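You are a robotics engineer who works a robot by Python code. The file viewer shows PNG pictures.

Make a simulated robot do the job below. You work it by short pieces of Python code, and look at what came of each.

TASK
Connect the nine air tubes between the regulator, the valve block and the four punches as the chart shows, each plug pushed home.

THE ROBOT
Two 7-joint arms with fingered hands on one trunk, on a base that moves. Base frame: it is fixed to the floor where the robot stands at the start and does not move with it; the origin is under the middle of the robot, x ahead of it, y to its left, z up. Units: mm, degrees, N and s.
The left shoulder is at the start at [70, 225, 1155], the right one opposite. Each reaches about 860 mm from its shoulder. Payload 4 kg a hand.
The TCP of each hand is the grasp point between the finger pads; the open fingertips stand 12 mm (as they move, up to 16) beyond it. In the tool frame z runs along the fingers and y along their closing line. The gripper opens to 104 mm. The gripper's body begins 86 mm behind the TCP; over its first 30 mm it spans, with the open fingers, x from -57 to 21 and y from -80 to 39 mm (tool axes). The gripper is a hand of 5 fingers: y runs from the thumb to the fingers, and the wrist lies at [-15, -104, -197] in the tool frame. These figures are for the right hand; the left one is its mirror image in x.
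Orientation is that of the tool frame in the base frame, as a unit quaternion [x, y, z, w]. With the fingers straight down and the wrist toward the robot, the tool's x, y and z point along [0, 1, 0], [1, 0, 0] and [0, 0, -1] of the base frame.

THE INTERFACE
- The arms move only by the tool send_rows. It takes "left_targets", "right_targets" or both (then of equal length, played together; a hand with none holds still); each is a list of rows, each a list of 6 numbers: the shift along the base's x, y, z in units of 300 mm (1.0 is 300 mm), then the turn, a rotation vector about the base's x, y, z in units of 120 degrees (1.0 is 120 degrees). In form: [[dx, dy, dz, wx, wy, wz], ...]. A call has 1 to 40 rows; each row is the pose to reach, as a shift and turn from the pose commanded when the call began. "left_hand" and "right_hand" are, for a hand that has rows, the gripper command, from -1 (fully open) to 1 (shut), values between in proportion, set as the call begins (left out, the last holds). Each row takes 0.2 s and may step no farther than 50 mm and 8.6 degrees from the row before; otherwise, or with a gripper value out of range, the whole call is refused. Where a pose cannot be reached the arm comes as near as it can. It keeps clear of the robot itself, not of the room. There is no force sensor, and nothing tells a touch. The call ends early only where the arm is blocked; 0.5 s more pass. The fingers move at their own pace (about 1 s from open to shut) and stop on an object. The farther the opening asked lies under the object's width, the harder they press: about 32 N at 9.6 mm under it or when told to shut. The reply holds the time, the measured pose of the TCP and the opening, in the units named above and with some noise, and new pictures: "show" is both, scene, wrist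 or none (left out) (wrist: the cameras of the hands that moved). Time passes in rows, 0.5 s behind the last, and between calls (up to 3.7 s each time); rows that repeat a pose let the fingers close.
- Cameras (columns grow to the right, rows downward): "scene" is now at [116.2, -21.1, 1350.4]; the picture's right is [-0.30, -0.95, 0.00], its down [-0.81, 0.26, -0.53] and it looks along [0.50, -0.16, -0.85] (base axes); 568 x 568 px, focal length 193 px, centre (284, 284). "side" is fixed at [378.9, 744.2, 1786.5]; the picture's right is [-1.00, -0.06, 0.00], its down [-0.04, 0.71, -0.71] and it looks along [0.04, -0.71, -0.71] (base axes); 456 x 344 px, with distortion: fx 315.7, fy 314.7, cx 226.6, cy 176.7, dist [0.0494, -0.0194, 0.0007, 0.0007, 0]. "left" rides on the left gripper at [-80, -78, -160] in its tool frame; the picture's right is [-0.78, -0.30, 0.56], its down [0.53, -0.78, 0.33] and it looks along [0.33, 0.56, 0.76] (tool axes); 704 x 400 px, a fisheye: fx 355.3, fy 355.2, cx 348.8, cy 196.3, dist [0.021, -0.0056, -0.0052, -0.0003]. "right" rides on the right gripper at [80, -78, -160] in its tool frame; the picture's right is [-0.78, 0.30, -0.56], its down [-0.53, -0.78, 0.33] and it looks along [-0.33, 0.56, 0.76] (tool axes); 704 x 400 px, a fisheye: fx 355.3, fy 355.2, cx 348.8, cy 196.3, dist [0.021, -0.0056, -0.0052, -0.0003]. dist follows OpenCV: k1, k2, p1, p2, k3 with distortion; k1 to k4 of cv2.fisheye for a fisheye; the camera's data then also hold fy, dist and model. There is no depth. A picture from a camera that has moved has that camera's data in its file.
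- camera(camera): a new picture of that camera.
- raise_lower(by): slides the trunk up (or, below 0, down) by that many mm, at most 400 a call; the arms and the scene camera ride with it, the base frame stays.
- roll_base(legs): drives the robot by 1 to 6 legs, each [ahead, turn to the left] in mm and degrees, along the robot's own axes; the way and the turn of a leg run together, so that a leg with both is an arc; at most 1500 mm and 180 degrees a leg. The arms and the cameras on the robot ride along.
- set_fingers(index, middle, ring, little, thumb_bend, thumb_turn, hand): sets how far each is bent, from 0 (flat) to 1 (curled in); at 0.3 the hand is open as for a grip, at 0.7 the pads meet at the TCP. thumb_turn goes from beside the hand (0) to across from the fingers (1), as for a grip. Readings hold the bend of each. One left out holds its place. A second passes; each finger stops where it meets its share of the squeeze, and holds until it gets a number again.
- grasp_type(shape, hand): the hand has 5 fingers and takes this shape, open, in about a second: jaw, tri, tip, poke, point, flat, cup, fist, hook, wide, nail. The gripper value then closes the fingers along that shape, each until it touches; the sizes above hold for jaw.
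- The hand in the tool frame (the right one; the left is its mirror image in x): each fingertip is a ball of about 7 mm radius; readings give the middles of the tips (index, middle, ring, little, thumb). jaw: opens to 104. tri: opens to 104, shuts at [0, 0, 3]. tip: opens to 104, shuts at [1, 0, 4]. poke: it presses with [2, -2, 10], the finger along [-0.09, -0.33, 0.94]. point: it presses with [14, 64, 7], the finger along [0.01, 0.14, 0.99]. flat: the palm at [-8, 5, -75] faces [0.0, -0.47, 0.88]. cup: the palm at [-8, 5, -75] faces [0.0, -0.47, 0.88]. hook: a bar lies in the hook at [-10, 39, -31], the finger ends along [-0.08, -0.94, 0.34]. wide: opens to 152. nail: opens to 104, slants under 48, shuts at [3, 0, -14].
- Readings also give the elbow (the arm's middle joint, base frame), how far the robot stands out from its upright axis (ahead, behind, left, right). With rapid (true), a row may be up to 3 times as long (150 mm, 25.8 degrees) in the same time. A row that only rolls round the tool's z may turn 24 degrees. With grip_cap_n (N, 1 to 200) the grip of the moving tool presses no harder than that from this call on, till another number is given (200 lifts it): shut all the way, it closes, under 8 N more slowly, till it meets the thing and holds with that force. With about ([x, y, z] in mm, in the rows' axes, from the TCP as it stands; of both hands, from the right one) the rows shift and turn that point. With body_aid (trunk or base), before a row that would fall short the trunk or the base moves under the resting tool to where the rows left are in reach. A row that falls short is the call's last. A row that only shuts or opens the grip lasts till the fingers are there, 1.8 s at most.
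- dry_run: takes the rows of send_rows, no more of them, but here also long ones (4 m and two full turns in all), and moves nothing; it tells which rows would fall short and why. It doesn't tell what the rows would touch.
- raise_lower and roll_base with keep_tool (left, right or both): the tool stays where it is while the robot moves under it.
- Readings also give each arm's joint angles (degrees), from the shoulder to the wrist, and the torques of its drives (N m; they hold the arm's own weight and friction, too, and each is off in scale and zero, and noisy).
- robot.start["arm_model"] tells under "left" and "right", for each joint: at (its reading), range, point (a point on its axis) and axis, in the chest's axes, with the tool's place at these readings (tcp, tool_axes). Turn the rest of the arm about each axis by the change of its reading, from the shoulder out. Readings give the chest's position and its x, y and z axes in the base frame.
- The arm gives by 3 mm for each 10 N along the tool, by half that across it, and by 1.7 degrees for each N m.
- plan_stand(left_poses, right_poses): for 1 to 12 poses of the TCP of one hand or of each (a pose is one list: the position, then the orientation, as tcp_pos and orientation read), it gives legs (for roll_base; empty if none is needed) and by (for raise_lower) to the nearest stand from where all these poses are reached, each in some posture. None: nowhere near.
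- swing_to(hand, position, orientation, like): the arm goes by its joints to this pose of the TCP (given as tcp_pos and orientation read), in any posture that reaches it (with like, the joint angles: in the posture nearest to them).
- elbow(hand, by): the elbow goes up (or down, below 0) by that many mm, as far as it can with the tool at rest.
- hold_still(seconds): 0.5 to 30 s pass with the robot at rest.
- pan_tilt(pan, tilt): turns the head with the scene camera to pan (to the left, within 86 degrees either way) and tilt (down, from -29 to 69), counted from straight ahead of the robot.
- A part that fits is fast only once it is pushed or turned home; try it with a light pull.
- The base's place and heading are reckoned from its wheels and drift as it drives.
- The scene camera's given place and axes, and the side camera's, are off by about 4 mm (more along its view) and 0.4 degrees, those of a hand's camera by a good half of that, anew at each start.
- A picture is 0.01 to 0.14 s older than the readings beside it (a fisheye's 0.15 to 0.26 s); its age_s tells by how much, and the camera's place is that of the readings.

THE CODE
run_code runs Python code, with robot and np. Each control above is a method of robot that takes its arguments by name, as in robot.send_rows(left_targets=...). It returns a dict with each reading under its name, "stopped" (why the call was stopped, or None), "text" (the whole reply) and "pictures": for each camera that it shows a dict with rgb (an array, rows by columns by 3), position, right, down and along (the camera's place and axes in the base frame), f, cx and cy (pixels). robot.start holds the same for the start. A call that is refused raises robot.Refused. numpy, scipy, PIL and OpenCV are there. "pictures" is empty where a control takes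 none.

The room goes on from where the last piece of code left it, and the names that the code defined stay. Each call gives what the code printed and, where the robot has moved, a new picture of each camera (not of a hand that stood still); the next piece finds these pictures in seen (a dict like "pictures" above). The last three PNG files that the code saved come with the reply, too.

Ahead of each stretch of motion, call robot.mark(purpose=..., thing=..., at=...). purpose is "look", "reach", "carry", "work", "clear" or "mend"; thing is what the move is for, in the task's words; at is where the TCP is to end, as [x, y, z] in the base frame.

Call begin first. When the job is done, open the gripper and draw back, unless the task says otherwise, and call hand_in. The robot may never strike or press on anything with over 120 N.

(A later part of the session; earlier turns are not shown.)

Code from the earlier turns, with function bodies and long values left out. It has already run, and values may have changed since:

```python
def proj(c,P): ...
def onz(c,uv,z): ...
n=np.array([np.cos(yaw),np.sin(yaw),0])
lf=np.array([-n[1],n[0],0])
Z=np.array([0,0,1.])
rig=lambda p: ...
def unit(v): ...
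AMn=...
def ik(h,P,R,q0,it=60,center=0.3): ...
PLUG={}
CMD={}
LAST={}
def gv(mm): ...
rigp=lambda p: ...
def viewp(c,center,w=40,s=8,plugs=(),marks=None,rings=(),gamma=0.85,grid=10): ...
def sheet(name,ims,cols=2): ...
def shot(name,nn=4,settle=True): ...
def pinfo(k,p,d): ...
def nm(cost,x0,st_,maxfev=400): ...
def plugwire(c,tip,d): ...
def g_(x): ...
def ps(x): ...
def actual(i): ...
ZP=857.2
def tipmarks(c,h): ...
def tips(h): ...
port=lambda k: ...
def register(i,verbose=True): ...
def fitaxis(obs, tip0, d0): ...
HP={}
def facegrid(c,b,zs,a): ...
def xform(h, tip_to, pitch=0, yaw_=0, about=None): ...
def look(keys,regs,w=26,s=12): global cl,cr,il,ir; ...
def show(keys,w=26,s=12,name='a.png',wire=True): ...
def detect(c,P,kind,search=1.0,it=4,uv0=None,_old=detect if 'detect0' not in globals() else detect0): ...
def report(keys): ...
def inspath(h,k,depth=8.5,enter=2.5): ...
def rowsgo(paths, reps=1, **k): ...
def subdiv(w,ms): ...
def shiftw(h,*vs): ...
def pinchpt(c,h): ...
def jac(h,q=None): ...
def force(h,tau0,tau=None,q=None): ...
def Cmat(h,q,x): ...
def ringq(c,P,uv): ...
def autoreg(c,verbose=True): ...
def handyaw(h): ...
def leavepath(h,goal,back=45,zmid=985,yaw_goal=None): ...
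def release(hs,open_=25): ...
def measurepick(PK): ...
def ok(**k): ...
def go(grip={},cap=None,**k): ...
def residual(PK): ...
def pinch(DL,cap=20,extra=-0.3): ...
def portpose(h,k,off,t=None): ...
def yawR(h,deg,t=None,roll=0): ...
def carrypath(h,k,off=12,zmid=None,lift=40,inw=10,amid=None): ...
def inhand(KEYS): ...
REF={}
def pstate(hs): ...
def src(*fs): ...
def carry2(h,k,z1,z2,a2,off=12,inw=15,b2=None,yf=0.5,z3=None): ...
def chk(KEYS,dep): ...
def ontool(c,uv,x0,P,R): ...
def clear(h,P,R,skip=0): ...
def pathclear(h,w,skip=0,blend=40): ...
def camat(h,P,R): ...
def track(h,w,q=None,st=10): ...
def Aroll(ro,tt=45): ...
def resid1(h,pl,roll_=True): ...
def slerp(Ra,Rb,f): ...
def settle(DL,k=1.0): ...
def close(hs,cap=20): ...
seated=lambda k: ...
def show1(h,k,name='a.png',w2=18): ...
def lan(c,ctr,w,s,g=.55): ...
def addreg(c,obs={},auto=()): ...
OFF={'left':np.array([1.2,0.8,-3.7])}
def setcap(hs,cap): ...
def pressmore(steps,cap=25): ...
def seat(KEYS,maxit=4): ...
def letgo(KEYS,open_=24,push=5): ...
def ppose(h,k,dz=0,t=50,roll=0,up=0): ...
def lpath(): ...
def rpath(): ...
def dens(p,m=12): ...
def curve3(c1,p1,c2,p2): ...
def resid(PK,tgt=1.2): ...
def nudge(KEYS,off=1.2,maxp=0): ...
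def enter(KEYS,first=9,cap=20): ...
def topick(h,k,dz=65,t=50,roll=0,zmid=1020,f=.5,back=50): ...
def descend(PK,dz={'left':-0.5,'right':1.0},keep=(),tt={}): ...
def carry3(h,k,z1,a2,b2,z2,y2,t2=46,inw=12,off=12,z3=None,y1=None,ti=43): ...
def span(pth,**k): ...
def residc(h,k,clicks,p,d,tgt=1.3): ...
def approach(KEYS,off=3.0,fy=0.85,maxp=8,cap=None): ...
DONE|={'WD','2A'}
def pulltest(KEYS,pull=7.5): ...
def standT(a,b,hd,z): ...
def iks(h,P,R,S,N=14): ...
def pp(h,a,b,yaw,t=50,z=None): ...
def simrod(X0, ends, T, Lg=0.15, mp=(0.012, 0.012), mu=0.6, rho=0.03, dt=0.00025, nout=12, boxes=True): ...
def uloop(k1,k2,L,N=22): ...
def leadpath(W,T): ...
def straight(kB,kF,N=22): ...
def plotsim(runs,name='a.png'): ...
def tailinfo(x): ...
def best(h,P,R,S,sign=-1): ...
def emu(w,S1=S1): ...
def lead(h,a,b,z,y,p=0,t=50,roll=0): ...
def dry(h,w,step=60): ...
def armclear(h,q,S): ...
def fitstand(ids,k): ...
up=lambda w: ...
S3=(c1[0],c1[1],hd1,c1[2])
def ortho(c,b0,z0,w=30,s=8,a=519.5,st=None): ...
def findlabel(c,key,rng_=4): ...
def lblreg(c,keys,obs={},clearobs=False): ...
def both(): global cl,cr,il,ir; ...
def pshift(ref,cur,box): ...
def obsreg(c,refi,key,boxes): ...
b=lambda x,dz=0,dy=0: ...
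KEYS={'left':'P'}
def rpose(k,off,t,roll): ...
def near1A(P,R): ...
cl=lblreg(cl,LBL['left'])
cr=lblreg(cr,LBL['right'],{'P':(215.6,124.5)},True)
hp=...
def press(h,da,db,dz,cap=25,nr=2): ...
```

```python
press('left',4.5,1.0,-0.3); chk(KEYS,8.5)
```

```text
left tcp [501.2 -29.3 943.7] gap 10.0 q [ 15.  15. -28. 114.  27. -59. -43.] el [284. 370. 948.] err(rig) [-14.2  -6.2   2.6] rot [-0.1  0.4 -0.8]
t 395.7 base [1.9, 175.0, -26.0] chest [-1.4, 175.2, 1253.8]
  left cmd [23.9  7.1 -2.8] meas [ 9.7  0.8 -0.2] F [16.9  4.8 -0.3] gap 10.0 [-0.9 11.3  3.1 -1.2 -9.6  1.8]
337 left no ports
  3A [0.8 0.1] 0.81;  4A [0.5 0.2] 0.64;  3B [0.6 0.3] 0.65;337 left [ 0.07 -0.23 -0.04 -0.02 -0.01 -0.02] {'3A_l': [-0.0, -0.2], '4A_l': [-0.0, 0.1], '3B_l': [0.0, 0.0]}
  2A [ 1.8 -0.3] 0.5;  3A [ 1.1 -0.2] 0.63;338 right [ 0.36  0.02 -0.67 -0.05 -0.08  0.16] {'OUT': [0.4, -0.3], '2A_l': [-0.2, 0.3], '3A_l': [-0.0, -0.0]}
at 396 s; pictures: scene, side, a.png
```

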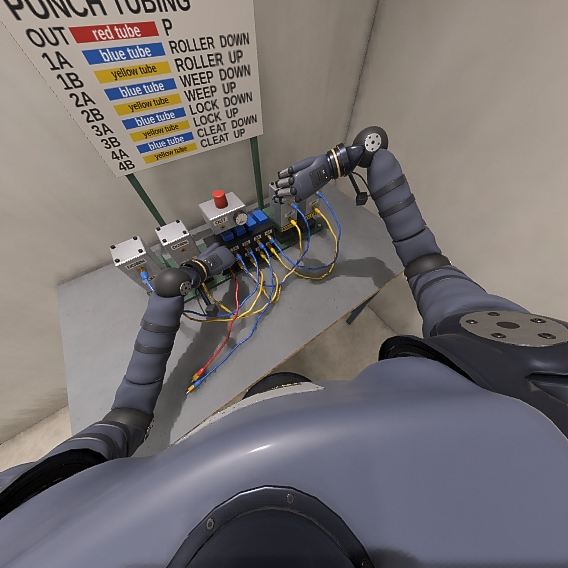

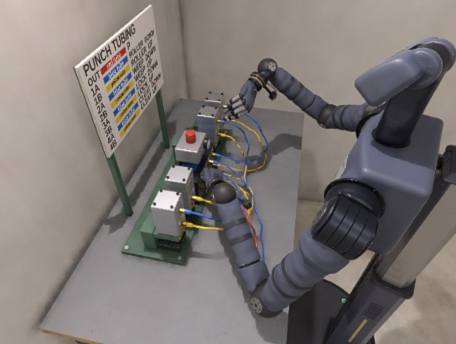

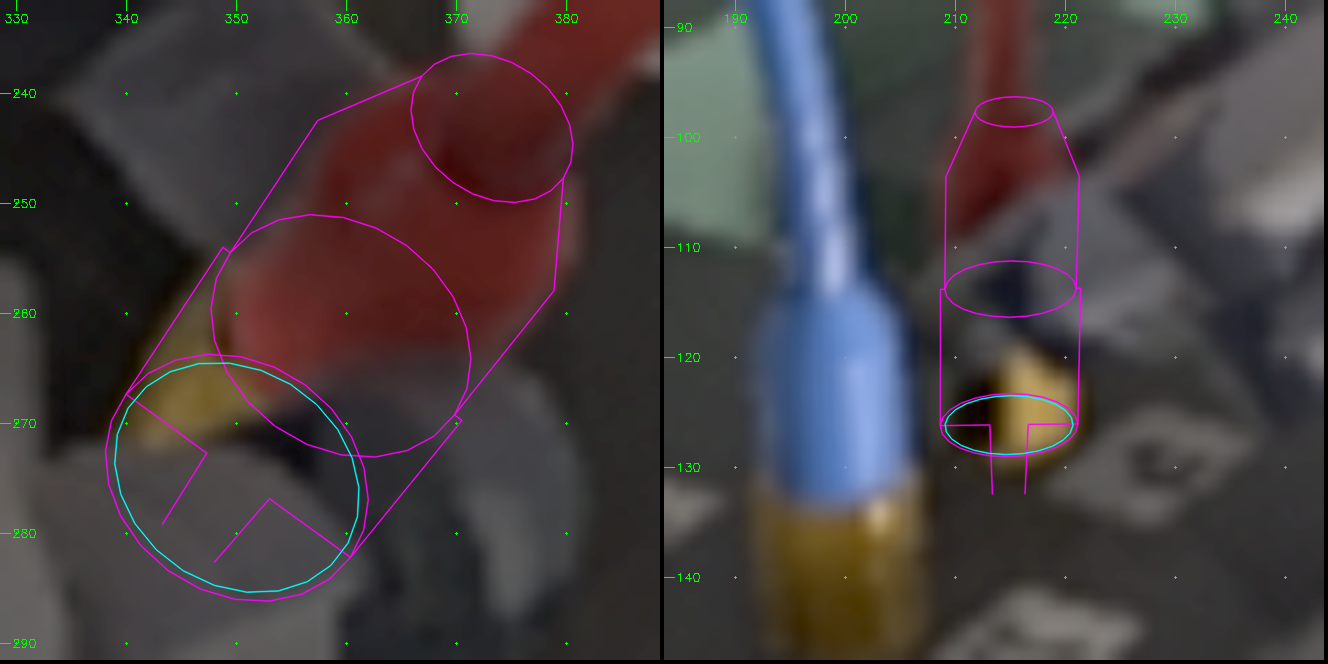

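```python
DONE.add('P'); OFF['left']=np.array([3.4,2.0,-2.5]); pulltest(KEYS,7.5); chk(KEYS,8.5)
```

```text
left tcp [495.4 -30.9 942. ] gap 8.0 q [ 14.  14. -29. 116.  23. -59. -42.] el [277. 367. 944.] err(rig) [ 2.  -2.8  0.6] rot [ 0.1 -0.3  0.4]
t 397.1 base [2.1, 174.9, -26.0] chest [4.5, 175.6, 1253.6]
  left cmd [ 2.2  1.2 -2.5] meas [ 4.2 -1.6 -1.9] F [-9.6 -0.3  0.1] gap 8.0 [ -1.4  11.4   3.9   2.7 -10.4   2.4]
339 left no ports
  3A [ 2.9 -0.1] 0.81;  4A [ 2.8 -0. ] 0.72;  3B [2.8 0.2] 0.72;339 left [-0.03 -1.07  0.09 -0.13 -0.   -0.01] {'3A_l': [0.0, -0.2], '4A_l': [0.0, 0.2], '3B_l': [-0.1, -0.1]}
  2A [1.1 0.2] 0.53;  3A [0.7 0.5] 0.65;340 right [ 0.46 -0.17 -0.8  -0.06 -0.1   0.04] {'OUT': [0.5, -0.2], '2A_l': [-0.2, 0.3], '3A_l': [-0.1, -0.1]}
at 397 s; pictures: scene, right, left, side, a.png
```

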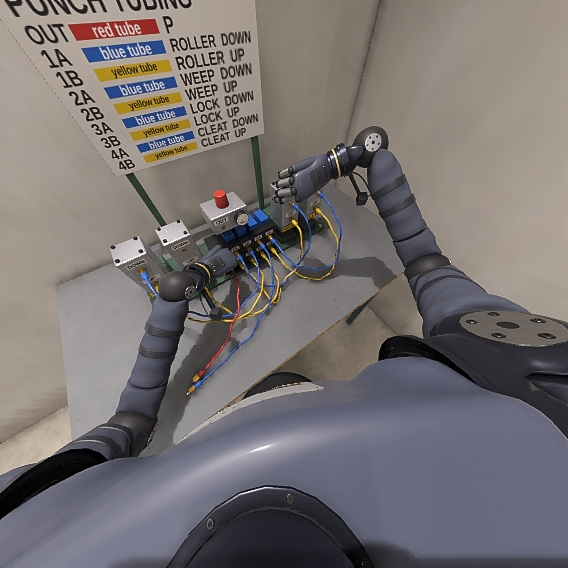

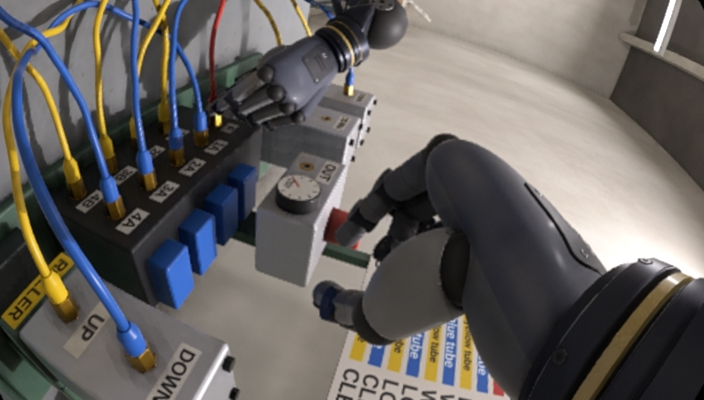

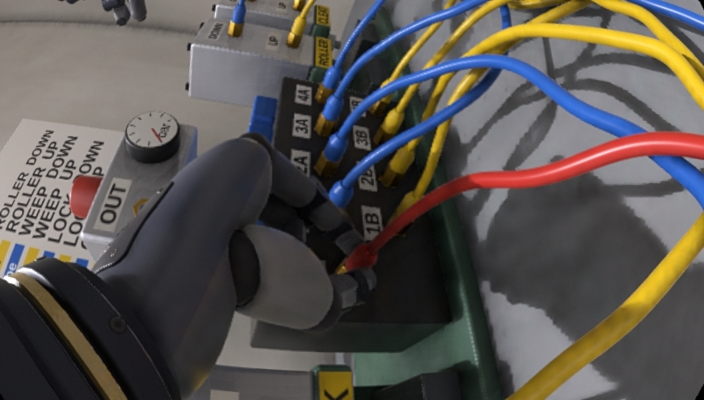

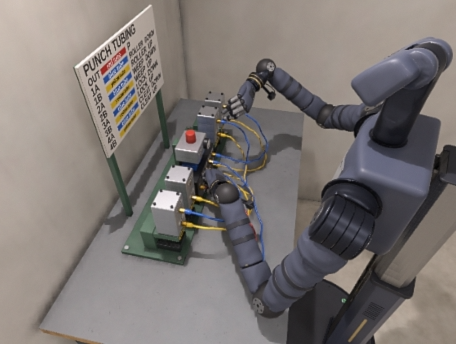

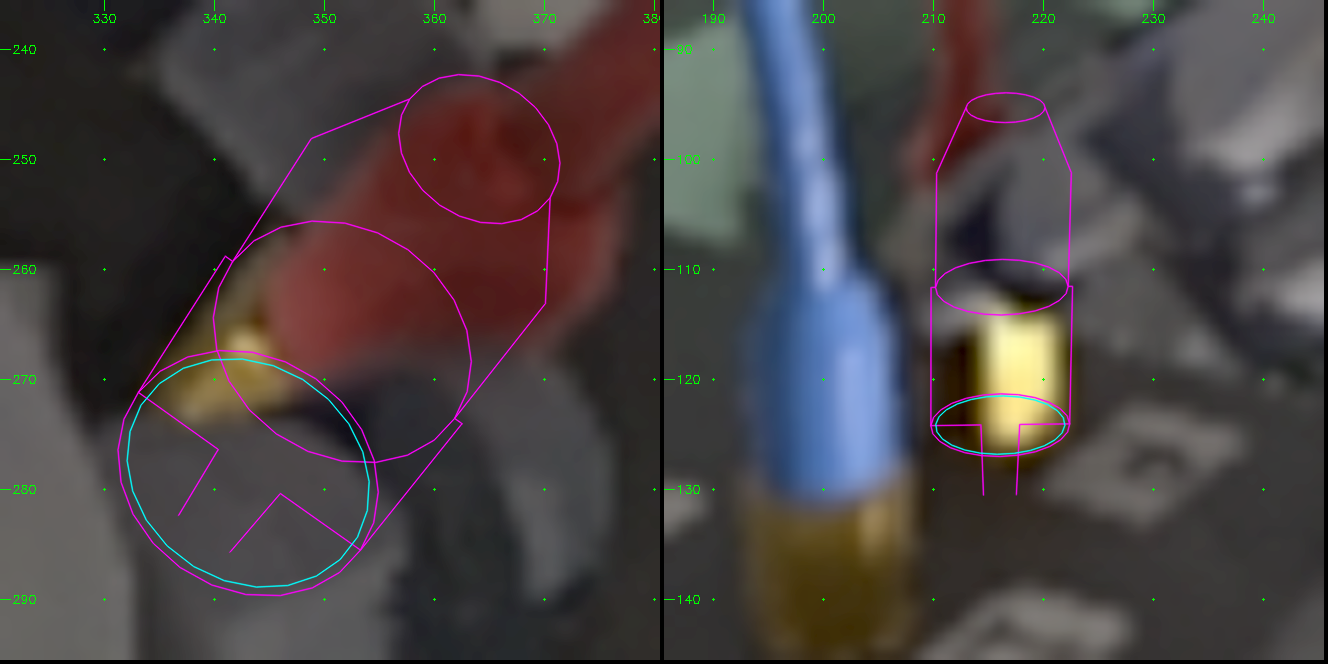

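```python
R=CMD['left'][1]; r0=REF['left']
rowsgo({'left':[(r0+9*n+3*lf-1.2*Z,R),(r0+15*n+4.5*lf-1.5*Z,R),(r0+20*n+6*lf-2*Z,R)]}); pstate(KEYS); chk(KEYS,8.5)
```

```text
left tcp [500.2 -30.2 945.2] gap 9.2 q [ 15.  14. -28. 114.  26. -59. -42.] el [284. 366. 950.] err(rig) [-11.2  -6.2   3.3] rot [-0.1  0.1 -0.5]
t 398.2 base [1.8, 175.1, -26.0] chest [1.0, 175.7, 1254.1]
  left cmd [20.  6. -2.] meas [ 8.8 -0.2  1.3] F [ 9.6  3.3 -0. ] gap 9.2 [-1.4 11.4  3.9 -3.8 -9.9  3.1]
341 left no ports
  3A [4.9 1.4] 0.92;  4A [5.2 1.3] 0.75;  3B [4.8 1.7] 0.67;341 left [ 0.62 -1.74  0.27 -0.2  -0.11 -0.02] {'3A_l': [0.2, -0.1], '4A_l': [0.0, 0.1], '3B_l': [-0.2, -0.1]}
  2A [1.6 0.1] 0.5;  3A [1.2 0.4] 0.64;342 right [-0.11 -0.35 -1.66 -0.15  0.05  0.09] {'OUT': [0.4, -0.3], '2A_l': [-0.1, 0.3], '3A_l': [-0.2, -0.0]}
at 398 s; pictures: scene, right, left, side, a.png
```

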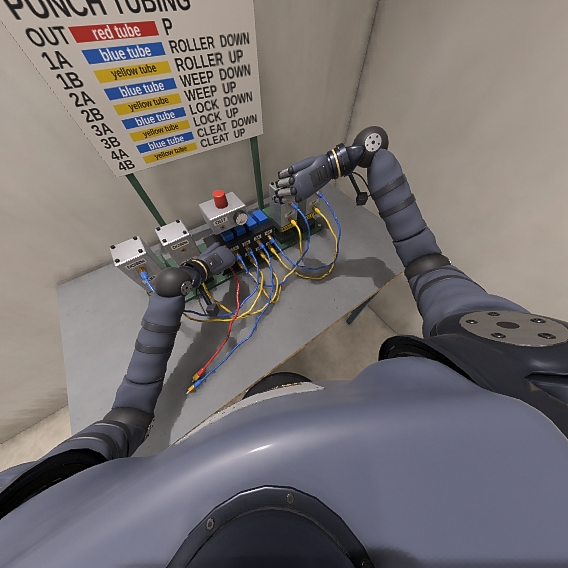

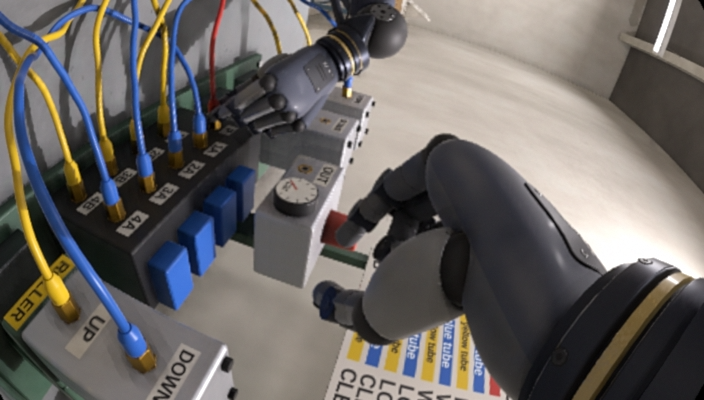

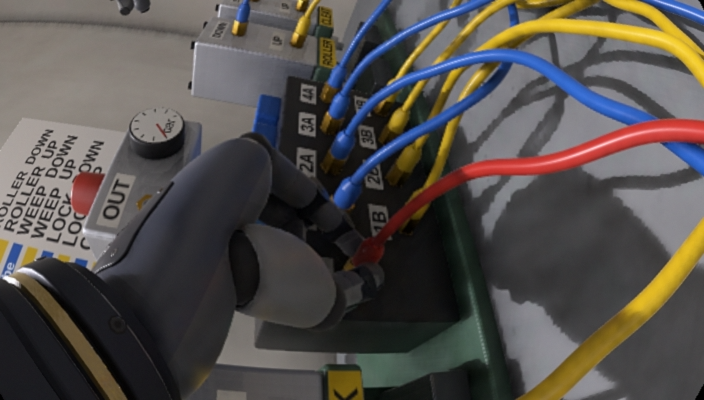

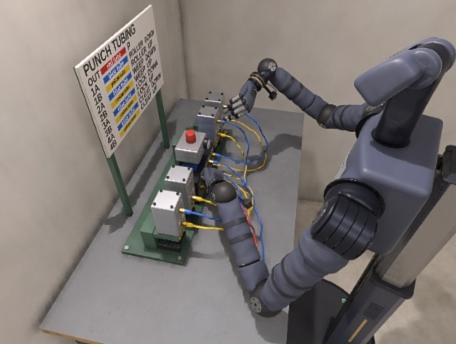

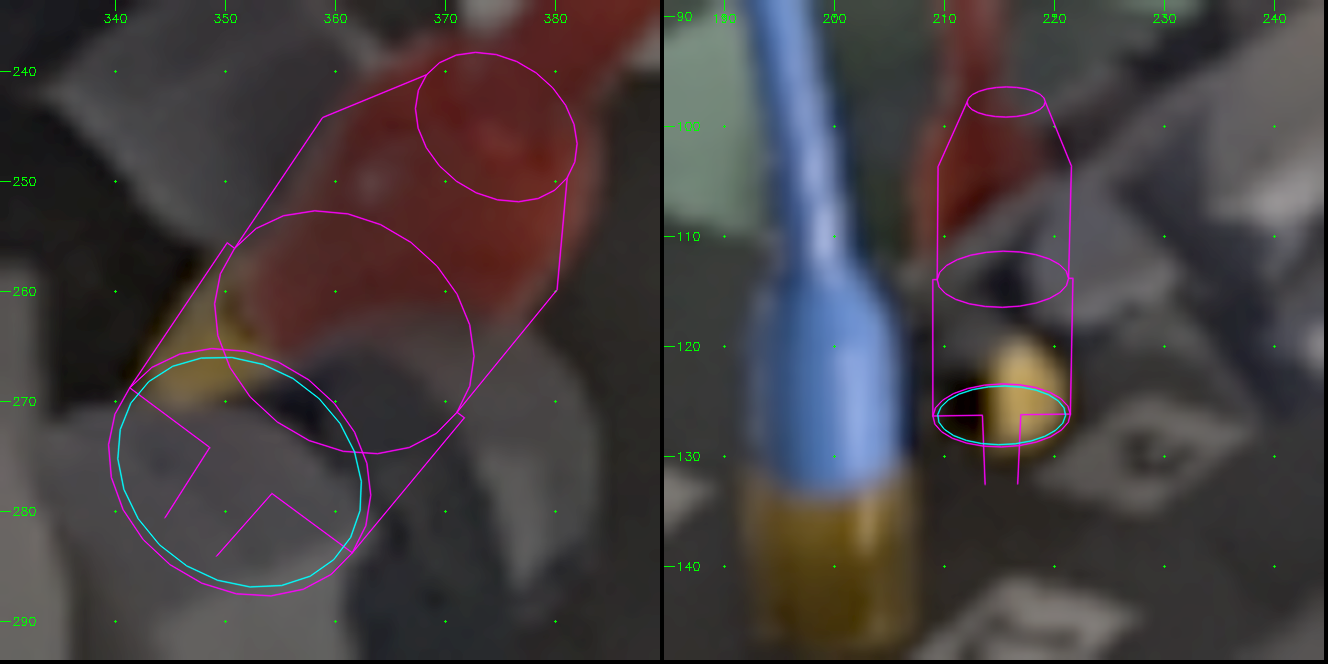

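```python
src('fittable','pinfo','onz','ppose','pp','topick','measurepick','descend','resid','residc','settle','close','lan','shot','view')
cs=shot('scene')
sheet('a.png',[viewp(cs,(196,384),24,14,gamma=.8),viewp(cs,(225,340),70,5,gamma=.8,grid=20)],2)
```

```text
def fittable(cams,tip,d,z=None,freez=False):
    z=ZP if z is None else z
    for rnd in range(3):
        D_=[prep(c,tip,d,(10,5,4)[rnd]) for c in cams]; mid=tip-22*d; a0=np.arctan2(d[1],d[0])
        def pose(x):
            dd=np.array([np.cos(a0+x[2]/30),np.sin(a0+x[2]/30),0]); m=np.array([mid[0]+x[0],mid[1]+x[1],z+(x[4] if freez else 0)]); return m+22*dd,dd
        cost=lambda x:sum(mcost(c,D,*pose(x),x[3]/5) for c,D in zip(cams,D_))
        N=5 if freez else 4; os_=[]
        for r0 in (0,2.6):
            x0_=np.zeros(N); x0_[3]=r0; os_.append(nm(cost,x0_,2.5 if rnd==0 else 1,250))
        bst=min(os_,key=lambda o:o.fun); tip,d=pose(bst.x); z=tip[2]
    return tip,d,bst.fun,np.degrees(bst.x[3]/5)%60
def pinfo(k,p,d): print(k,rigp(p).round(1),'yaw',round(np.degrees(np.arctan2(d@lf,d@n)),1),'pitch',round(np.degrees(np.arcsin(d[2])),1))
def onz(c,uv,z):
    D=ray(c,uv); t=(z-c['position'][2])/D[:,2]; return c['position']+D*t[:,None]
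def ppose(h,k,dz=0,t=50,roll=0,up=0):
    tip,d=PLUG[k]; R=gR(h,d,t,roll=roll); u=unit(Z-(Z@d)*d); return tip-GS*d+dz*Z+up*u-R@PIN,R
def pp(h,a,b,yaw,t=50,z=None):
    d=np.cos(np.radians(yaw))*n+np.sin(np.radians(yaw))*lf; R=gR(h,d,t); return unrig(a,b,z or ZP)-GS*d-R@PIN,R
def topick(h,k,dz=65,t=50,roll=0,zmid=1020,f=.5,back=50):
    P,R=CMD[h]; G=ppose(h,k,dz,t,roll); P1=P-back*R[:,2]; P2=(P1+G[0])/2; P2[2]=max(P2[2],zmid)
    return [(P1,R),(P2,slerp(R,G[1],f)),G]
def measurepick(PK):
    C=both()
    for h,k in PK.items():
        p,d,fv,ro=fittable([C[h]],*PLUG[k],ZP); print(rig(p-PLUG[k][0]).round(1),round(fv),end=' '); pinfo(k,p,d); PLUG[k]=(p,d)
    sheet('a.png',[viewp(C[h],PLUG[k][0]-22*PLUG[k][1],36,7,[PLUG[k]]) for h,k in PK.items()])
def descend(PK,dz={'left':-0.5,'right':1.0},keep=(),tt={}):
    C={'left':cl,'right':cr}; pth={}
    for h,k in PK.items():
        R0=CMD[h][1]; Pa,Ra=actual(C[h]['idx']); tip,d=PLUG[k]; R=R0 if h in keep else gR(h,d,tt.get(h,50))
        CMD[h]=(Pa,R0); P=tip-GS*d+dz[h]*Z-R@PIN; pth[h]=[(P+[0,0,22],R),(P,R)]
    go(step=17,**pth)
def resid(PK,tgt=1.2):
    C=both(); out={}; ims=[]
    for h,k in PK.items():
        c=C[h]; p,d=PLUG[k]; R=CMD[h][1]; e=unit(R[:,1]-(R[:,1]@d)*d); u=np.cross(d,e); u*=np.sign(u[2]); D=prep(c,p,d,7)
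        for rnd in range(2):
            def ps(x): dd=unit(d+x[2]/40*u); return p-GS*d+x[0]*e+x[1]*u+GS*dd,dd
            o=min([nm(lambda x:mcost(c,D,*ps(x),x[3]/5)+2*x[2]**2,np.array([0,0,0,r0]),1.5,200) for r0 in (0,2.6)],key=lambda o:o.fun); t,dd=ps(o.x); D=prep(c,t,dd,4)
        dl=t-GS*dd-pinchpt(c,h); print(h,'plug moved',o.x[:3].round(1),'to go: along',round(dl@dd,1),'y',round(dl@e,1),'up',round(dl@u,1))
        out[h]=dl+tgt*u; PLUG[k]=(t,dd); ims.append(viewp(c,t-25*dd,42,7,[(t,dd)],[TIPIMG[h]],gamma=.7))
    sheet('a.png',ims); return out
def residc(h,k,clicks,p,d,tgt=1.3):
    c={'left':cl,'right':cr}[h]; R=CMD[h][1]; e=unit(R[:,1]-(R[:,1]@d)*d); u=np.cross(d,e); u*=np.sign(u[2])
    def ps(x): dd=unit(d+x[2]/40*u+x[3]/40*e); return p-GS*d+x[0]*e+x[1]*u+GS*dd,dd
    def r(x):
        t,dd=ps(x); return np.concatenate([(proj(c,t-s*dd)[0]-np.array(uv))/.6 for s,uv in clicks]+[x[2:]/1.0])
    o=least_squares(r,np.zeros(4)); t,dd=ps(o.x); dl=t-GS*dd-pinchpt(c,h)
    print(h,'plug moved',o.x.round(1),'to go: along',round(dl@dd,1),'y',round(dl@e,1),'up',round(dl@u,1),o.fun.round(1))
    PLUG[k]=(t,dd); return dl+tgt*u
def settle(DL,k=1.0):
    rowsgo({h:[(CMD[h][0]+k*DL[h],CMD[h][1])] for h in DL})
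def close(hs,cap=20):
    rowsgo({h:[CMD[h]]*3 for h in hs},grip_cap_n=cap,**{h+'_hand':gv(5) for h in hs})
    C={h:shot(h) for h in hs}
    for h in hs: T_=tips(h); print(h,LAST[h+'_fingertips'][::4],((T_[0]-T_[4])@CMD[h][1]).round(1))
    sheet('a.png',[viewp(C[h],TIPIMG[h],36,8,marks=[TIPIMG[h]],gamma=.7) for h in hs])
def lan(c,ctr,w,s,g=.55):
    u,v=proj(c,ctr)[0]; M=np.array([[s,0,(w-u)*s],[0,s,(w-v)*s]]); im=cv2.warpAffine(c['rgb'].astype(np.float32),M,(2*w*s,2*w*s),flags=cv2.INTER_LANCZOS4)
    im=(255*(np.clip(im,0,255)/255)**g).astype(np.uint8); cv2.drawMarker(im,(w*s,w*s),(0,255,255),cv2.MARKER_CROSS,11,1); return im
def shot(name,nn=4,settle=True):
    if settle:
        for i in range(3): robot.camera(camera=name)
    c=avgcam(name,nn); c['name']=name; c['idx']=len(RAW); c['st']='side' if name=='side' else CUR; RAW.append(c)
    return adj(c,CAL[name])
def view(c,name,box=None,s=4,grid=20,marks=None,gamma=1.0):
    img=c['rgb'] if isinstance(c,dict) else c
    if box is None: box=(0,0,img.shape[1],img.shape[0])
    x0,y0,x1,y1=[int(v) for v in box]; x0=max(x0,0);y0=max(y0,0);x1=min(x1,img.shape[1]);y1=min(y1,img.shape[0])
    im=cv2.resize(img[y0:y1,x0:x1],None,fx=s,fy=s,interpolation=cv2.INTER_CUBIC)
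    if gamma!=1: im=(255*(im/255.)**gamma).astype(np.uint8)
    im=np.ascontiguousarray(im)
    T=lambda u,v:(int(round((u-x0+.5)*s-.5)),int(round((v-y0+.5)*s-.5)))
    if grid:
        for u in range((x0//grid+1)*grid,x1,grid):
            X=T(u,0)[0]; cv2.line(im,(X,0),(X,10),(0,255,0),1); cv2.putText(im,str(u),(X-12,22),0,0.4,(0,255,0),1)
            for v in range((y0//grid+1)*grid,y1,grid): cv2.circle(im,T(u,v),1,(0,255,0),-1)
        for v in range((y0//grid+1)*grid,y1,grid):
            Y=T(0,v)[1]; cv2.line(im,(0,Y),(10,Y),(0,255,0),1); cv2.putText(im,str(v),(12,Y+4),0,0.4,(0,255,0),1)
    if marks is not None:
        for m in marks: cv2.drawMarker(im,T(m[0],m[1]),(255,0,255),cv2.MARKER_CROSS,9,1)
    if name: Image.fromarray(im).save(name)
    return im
at 398 s; pictures: a.png
```

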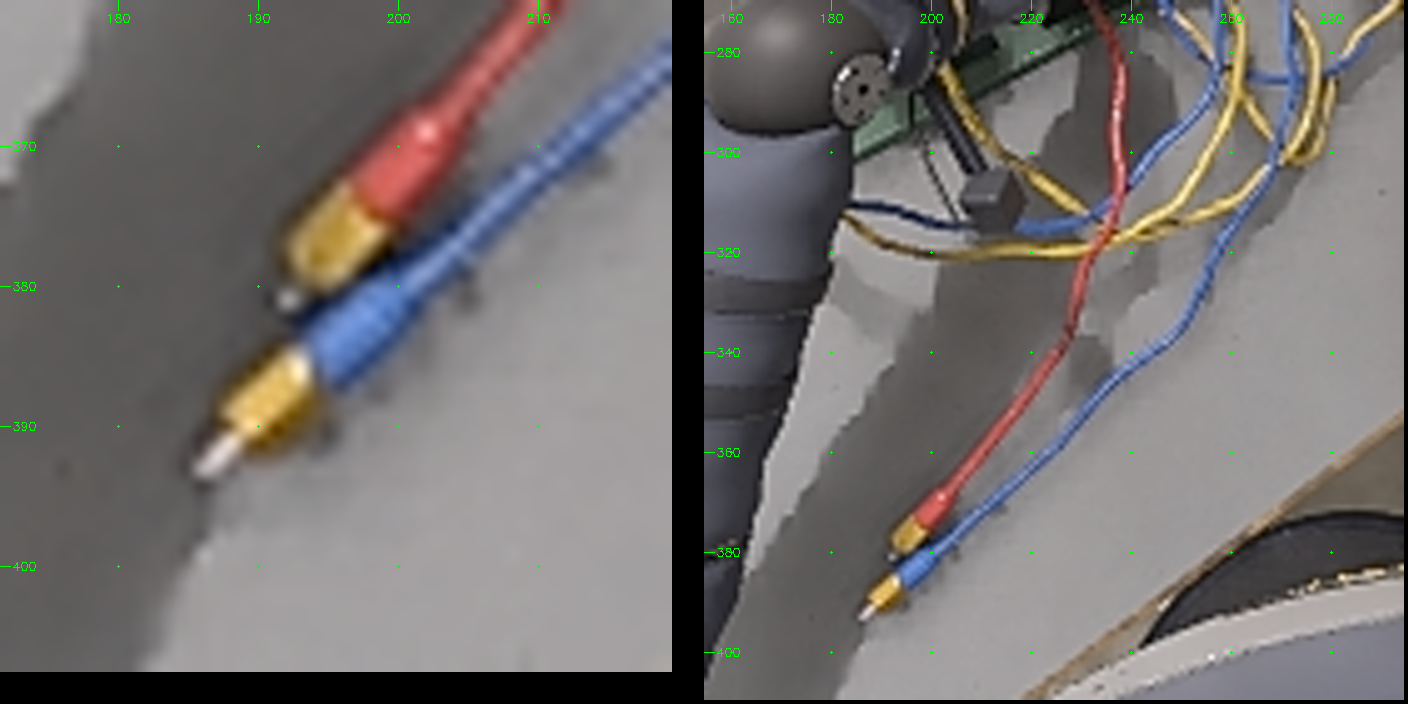

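```python
def fromclicks(c,uvt,uve):
    t=onz(c,uvt,ZP)[0]; e=onz(c,uve,ZP)[0]; d=unit(t-e); print('len',np.linalg.norm(t-e).round(1)); m=(t+e)/2; return m+22.5*d,d
PLUG['rt']=fromclicks(cs,(191.6,381.5),(204,366.3)); PLUG['bt']=fromclicks(cs,(185.9,393.2),(201.6,379.8))
pinfo('rt',*PLUG['rt']); pinfo('bt',*PLUG['bt'])
for uv in [(205,377),(210,372.3),(215,367.8),(219,364)]:
    p=onz(cs,uv,854.5)[0]; t,d=PLUG['rt']; e=np.cross(Z,d); print(uv,rigp(p).round(),'s',(-(p-t)@d).round(1),'lat',((p-t)@e).round(1))
for uv in [(207,362),(211,357),(216,351),(222,344)]:
    p=onz(cs,uv,854.5)[0]; t,d=PLUG['rt']; e=np.cross(Z,d); print('red',uv,rigp(p).round(),'s',(-(p-t)@d).round(1),'lat',((p-t)@e).round(1))
sheet('a.png',[viewp(cs,(196,380),24,14,[PLUG['rt'],PLUG['bt']],gamma=.8)],1)
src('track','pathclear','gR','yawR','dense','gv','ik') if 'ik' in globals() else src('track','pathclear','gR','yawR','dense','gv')
```

```text
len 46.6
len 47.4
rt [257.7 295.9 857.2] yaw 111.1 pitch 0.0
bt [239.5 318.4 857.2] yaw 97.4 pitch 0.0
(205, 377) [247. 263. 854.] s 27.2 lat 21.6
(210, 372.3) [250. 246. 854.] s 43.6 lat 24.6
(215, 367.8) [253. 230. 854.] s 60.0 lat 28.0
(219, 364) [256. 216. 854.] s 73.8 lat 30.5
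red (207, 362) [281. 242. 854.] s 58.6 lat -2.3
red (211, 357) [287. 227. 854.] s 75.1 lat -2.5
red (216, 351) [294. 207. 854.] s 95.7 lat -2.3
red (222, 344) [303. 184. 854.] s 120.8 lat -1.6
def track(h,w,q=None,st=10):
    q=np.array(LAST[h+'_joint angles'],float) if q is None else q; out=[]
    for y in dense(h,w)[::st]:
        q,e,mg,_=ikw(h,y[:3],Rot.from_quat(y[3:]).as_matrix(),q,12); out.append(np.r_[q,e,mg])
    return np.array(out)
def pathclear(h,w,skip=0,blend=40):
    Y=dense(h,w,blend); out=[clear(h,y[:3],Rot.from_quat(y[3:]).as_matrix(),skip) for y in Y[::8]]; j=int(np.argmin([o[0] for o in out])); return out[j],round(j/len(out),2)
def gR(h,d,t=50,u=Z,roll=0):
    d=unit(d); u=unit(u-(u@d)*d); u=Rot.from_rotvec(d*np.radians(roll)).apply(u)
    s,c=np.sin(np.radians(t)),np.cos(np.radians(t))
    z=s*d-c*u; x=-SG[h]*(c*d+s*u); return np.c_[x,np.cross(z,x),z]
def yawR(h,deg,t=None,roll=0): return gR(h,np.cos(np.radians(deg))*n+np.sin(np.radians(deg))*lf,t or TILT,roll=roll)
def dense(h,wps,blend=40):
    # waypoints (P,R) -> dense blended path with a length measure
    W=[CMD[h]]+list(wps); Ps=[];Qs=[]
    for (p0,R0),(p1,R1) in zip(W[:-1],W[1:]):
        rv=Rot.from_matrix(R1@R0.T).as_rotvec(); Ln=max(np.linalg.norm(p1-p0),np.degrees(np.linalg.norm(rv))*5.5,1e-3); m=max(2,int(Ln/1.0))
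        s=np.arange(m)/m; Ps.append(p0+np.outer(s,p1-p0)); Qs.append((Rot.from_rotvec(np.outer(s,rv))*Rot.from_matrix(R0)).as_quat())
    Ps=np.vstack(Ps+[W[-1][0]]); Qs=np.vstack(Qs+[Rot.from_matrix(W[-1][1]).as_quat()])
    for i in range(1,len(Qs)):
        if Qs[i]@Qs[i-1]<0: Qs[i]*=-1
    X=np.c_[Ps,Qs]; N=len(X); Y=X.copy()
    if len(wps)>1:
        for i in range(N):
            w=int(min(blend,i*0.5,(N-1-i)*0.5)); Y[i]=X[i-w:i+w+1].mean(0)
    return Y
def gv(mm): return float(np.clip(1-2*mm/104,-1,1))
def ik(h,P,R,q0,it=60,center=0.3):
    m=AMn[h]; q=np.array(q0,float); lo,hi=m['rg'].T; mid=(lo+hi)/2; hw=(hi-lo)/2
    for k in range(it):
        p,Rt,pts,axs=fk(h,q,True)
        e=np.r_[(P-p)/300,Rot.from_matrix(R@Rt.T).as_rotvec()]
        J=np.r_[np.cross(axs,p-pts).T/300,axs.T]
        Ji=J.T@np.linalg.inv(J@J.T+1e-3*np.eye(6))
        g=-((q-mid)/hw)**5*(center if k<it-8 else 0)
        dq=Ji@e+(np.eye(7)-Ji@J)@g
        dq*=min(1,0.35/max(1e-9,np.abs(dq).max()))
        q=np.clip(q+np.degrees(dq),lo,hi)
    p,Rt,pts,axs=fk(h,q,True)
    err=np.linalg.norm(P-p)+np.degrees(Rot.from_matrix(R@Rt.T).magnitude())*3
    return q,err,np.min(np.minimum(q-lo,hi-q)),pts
at 398 s; pictures: a.png
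```

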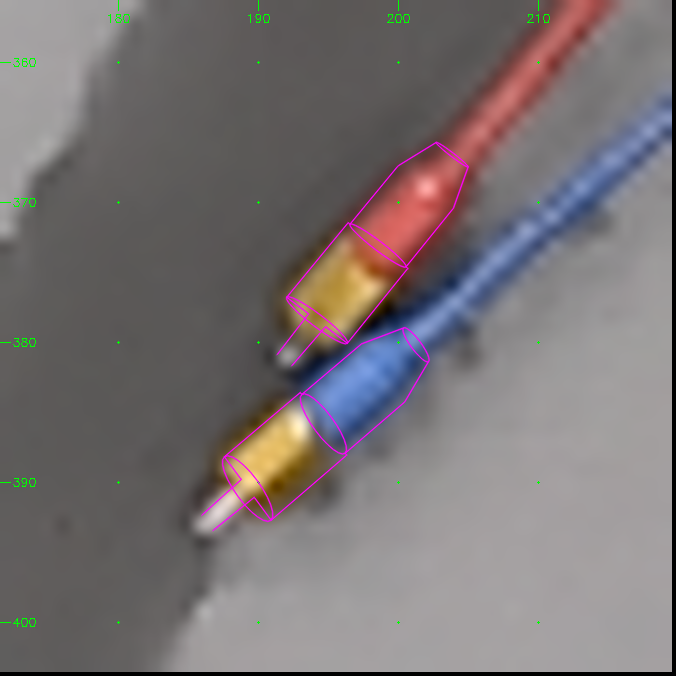

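```python
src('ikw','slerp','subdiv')
print(AMn['left']['rg'])
h='left'; save=CMD[h]; R=save[1]; Pn=REF[h]+7*n+1*lf-0.5*Z; CMD[h]=(Pn,R)
def hov(k,back,dz,t=50,roll=0):
    P,R=ppose('left',k,dz,t,roll); return P-back*PLUG[k][1],R
for t,ro in ((50,0),(50,-12),(50,12),(45,0),(55,0)):
    w=[(Pn-35*R[:,2]+25*Z,R),lead(h,400,110,1040,15,0,50,0),lead(h,310,200,1000,65,0,t,ro),hov('rt',45,55,t,ro),hov('rt',30,2,t,ro),hov('rt',0,0.6,t,ro)]
    print(t,ro,dry(h,w)); tr=track(h,w); print(tr[::12].round()); print(tr[-1].round())
CMD[h]=save
```

```text
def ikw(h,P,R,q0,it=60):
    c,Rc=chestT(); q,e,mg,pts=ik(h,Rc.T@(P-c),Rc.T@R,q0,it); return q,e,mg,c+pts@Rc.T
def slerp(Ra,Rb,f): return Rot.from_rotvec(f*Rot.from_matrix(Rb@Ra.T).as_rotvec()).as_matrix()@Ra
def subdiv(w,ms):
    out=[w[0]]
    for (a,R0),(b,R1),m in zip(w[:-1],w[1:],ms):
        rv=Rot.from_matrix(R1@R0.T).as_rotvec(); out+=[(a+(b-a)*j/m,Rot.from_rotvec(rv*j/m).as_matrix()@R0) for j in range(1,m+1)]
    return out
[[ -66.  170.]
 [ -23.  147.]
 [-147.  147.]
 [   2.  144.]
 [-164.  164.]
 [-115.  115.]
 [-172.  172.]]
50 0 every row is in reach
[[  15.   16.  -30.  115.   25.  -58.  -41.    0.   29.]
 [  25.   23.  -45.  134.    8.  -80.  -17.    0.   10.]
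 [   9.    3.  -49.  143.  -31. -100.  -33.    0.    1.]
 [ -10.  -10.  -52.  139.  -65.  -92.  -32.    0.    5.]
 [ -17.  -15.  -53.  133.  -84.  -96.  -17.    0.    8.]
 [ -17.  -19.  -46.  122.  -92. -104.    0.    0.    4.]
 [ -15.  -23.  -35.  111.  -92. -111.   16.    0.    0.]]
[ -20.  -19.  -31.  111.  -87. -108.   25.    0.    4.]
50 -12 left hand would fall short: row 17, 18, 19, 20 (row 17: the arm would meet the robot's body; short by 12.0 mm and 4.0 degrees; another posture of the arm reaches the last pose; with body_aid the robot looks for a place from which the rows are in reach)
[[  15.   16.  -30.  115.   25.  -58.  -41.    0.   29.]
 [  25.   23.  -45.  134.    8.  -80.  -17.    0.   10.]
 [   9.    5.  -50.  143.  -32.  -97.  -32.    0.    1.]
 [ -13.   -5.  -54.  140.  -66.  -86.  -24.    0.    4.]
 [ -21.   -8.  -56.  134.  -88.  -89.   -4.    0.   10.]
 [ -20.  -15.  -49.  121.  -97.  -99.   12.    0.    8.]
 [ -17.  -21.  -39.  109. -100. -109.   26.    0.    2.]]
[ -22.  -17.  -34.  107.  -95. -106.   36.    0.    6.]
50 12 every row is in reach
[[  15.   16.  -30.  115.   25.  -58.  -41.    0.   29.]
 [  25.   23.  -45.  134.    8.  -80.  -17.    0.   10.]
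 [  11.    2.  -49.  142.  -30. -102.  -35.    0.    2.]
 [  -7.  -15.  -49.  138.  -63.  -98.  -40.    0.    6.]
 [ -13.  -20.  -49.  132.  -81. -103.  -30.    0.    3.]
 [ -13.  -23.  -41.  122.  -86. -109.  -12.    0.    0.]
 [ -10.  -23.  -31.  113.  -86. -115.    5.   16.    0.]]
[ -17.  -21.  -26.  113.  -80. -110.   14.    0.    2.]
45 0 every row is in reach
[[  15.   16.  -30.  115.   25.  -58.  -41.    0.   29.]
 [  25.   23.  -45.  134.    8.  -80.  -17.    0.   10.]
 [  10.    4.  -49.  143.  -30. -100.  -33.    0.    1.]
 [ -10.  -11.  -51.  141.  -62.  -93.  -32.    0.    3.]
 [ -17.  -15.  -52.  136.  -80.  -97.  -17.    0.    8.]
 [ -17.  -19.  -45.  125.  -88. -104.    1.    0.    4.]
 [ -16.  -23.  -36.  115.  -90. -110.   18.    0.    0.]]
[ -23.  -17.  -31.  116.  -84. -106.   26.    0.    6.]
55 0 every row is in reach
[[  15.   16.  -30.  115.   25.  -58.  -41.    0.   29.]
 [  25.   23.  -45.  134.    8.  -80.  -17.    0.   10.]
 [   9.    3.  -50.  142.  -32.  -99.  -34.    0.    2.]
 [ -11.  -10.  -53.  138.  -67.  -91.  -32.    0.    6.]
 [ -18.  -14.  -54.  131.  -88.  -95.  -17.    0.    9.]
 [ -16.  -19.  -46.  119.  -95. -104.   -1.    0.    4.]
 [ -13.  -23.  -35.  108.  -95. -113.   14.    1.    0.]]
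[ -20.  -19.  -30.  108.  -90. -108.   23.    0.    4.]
at 398 s; pictures: scene, side
```

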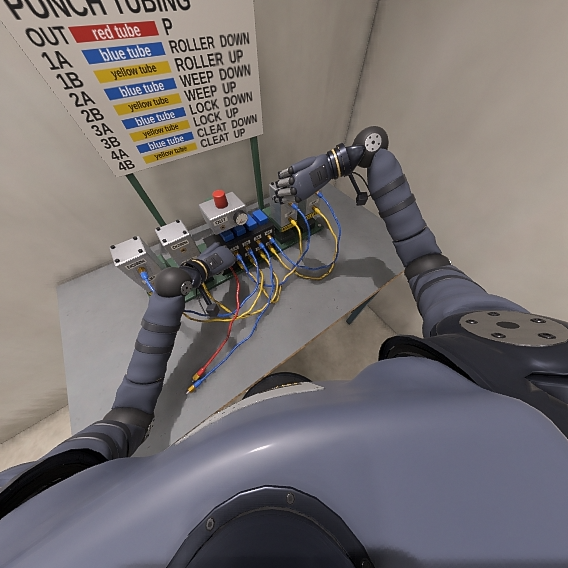

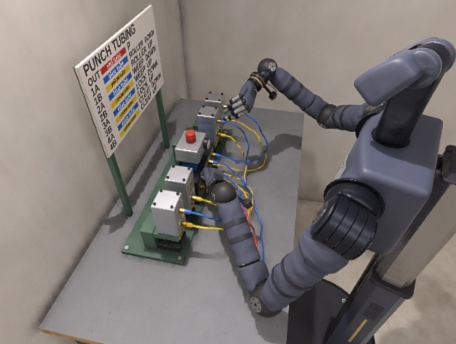

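```python
print(S3)
def ikS(h,P,R,q0,S,it=40):
    c,Rc=standT(*S); q,e,mg,pts=ik(h,Rc.T@(P-c),Rc.T@R,q0,it); return q,e,mg,rigp(c+Rc@pts[3])
q0=np.array([-20,-19,-31,111,-87,-108,25.]); q1=np.array(LAST['left_joint angles'],float)
for dz in (0,60,120):
  for dh in (0,15,30):
    S_=(S3[0],S3[1],S3[2]+dh,S3[3]+dz); s=f'dz {dz} dh {dh}: '
    for nm_,ps,qq in (('rt',hov('rt',0,0),q0),('rth',hov('rt',45,45),q0),('bt',hov('bt',0,0),q0),('OUT',rpose('OUT',0,42,0),q1),('LD',rpose('LD',0,42,0),q1)):
        q,e,mg,el=ikS('left',*ps,qq,S_); s+=f'\n   {nm_} e{e:.0f} m{mg:.0f} q{q.round()} el{el.round()}'
    print(s)
```

```text
(-24.670457186707516, 175.11179122797864, -17.58623255854586, 1253.6)
dz 0 dh 0: 
   rt e0 m5 q[ -21.  -18.  -31.  112.  -87. -107.   25.] el[-17. 289. 959.]
   rth e1 m0 q[ -14.  -23.  -34.  110.  -92. -113.   18.] el[ 15. 252. 959.]
   bt e0 m13 q[-32. -10. -37. 121. -86. -99.  23.] el[-63. 349. 973.]
   OUT e0 m25 q[ 53.  21. -56. 119.  27. -82. -15.] el[ 387.  386. 1074.]
   LD e0 m10 q[ 38.  39. -41. 134.  35. -77. -23.] el[ 335.  506. 1055.]
dz 0 dh 15: 
   rt e0 m4 q[ -17.  -19.  -41.  103.  -87. -105.   23.] el[-24. 279. 955.]
   rth e6 m0 q[  -9.  -23.  -45.  100.  -88. -114.   18.] el[ 16. 256. 957.]
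   bt e0 m13 q[-26. -10. -46. 114. -86. -96.  18.] el[-78. 329. 959.]
   OUT e0 m30 q[ 63.   7. -68. 106.  32. -72. -15.] el[ 353.  404. 1110.]
   LD e0 m23 q[ 49.  24. -54. 121.  36. -73. -28.] el[ 301.  503. 1059.]
dz 0 dh 30: 
   rt e0 m2 q[ -13.  -21.  -51.   94.  -84. -104.   22.] el[-31. 270. 956.]
   rth e24 m0 q[  -5.  -23.  -57.   90.  -82. -113.   19.] el[ 12. 266. 957.]
   bt e0 m12 q[-21. -11. -54. 107. -83. -93.  15.] el[-92. 310. 951.]
   OUT e0 m15 q[ 72.  -8. -78.  92.  40. -60. -16.] el[ 311.  414. 1157.]
   LD e0 m32 q[ 58.   9. -65. 108.  41. -66. -32.] el[ 264.  506. 1087.]
dz 60 dh 0: 
   rt e0 m7 q[ -21.  -16.  -28.  102.  -81. -104.   35.] el[ -10.  301. 1013.]
   rth e0 m2 q[ -15.  -21.  -31.  102.  -86. -110.   29.] el[  13.  265. 1015.]
   bt e0 m15 q[-31.  -8. -34. 111. -81. -96.  33.] el[ -52.  359. 1025.]
   OUT e0 m27 q[ 39.  18. -51. 117.  18. -77. -23.] el[ 337.  386. 1074.]
   LD e0 m13 q[ 23.  34. -35. 131.  26. -72. -32.] el[ 281.  499. 1062.]
dz 60 dh 15: 
   rt e0 m6 q[ -15.  -17.  -38.   94.  -81. -103.   33.] el[ -17.  293. 1008.]
   rth e0 m1 q[ -11.  -22.  -42.   92.  -84. -108.   28.] el[   8.  260. 1016.]
   bt e0 m15 q[-25.  -8. -43. 104. -81. -94.  28.] el[ -70.  343. 1012.]
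   OUT e0 m29 q[ 51.   6. -66. 104.  24. -69. -22.] el[ 318.  402. 1113.]
   LD e0 m26 q[ 37.  21. -51. 118.  29. -69. -36.] el[ 256.  494. 1070.]
dz 60 dh 30: 
   rt e0 m5 q[ -11.  -18.  -49.   85.  -79. -101.   32.] el[ -24.  284. 1009.]
   rth e11 m0 q[  -6.  -23.  -54.   82.  -79. -109.   29.] el[   7.  265. 1017.]
   bt e0 m14 q[-19.  -9. -53.  98. -80. -91.  25.] el[ -85.  326. 1004.]
   OUT e0 m15 q[ 61.  -8. -78.  90.  32. -58. -21.] el[ 287.  410. 1159.]
   LD e0 m32 q[ 48.   9. -64. 105.  35. -62. -38.] el[ 231.  496. 1099.]
dz 120 dh 0: 
   rt e0 m9 q[ -18.  -14.  -26.   91.  -76. -102.   45.] el[   7.  309. 1065.]
   rth e0 m4 q[ -13.  -19.  -29.   92.  -80. -107.   39.] el[  23.  276. 1068.]
   bt e0 m17 q[-27.  -6. -32.  99. -77. -94.  42.] el[ -33.  364. 1076.]
   OUT e0 m31 q[ 29.  16. -48. 113.  11. -69. -29.] el[ 292.  390. 1099.]
   LD e0 m19 q[ 13.  31. -33. 125.  21. -63. -39.] el[ 234.  496. 1095.]
dz 120 dh 15: 
   rt e0 m8 q[ -12.  -15.  -38.   82.  -75. -101.   44.] el[   0.  303. 1062.]
   rth e0 m3 q[  -8.  -20.  -40.   82.  -78. -106.   39.] el[  20.  272. 1070.]
   bt e0 m17 q[-21.  -6. -42.  93. -77. -92.  38.] el[ -52.  351. 1064.]
   OUT e0 m28 q[ 41.   5. -64. 100.  17. -63. -27.] el[ 281.  400. 1132.]
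   LD e0 m30 q[ 27.  20. -49. 114.  24. -61. -43.] el[ 215.  488. 1099.]
dz 120 dh 30: 
   rt e0 m6 q[ -7. -17. -50.  72. -73. -99.  43.] el[  -5.  296. 1063.]
   rth e0 m0 q[  -4.  -23.  -53.   71.  -74. -105.   39.] el[  16.  268. 1076.]
   bt e0 m16 q[-16.  -7. -52.  86. -76. -89.  35.] el[ -68.  336. 1058.]
   OUT e0 m15 q[ 51.  -8. -77.  86.  25. -54. -27.] el[ 258.  403. 1173.]
   LD e0 m32 q[ 39.   9. -63. 101.  31. -56. -45.] el[ 198.  486. 1124.]
at 398 s; pictures: none, as the robot has not moved
```

```python
R=CMD['left'][1]; r0=REF['left']; Pn=r0+8*n+0.8*lf-0.8*Z
robot.mark(purpose='clear',thing='red tube plug in P',at=(Pn-45*n+125*Z).round().tolist())
rowsgo({'left':[(r0+13*n+3*lf-1.2*Z,R),(Pn,R)]})
rowsgo({'left':[(Pn,R)]},left_hand=gv(22))
go(step=25,left=[(Pn-14*R[:,2]+4*Z,R),(Pn-45*n+32*Z,R)])
both(); HP['left']=seated('P'); show(KEYS)
```

```text
left tcp [498.4 -31.5 946.7] gap 9.3 q [ 15.  14. -29. 115.  24. -60. -42.] el [286. 368. 948.] err(rig) [-0.8 -2.6  3.6] rot [ 0.1 -0.4  0.3]
t 399.1 base [2.2, 174.9, -25.9] chest [2.4, 176.2, 1253.8]
left tcp [497.5 -32.3 944.9] gap 25.0 q [ 15.  14. -29. 115.  24. -60. -42.] el [281. 370. 945.] err(rig) [-1.6 -3.5  1.8] rot [-0.1 -0.1  0.2]
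t 400.4 base [1.9, 175.0, -26.0] chest [2.5, 175.2, 1254.3]
left tcp [453.1 -24.  978.3] gap 25.0 q [ 13.  13. -31. 126.  19. -67. -36.] el [271. 365. 941.] err(rig) [-1.7 -1.7  3.2] rot [ 0.1 -0.2  0.2]
t 401.8 base [2.0, 175.0, -26.0] chest [2.6, 175.4, 1254.3]
344 left no ports
  3A [0.5 1.6] 0.71;  4A [-0.1  2.2] 0.66;  3B [0.8 1. ] 0.49;344 left [ 0.51 -0.15  0.82  0.01 -0.16 -0.  ] {'3A_l': [0.1, -0.0], '4A_l': [0.5, 0.4], '3B_l': [-0.6, -0.4]}
  2A [0.8 0. ] 0.52;  3A [1.  0.2] 0.62;345 right [ 0.01 -0.12 -0.97 -0.09  0.01  0.07] {'OUT': [0.2, -0.2], '2A_l': [0.0, 0.1], '3A_l': [-0.2, 0.1]}
at 402 s; pictures: scene, right, left, side, a.png
```

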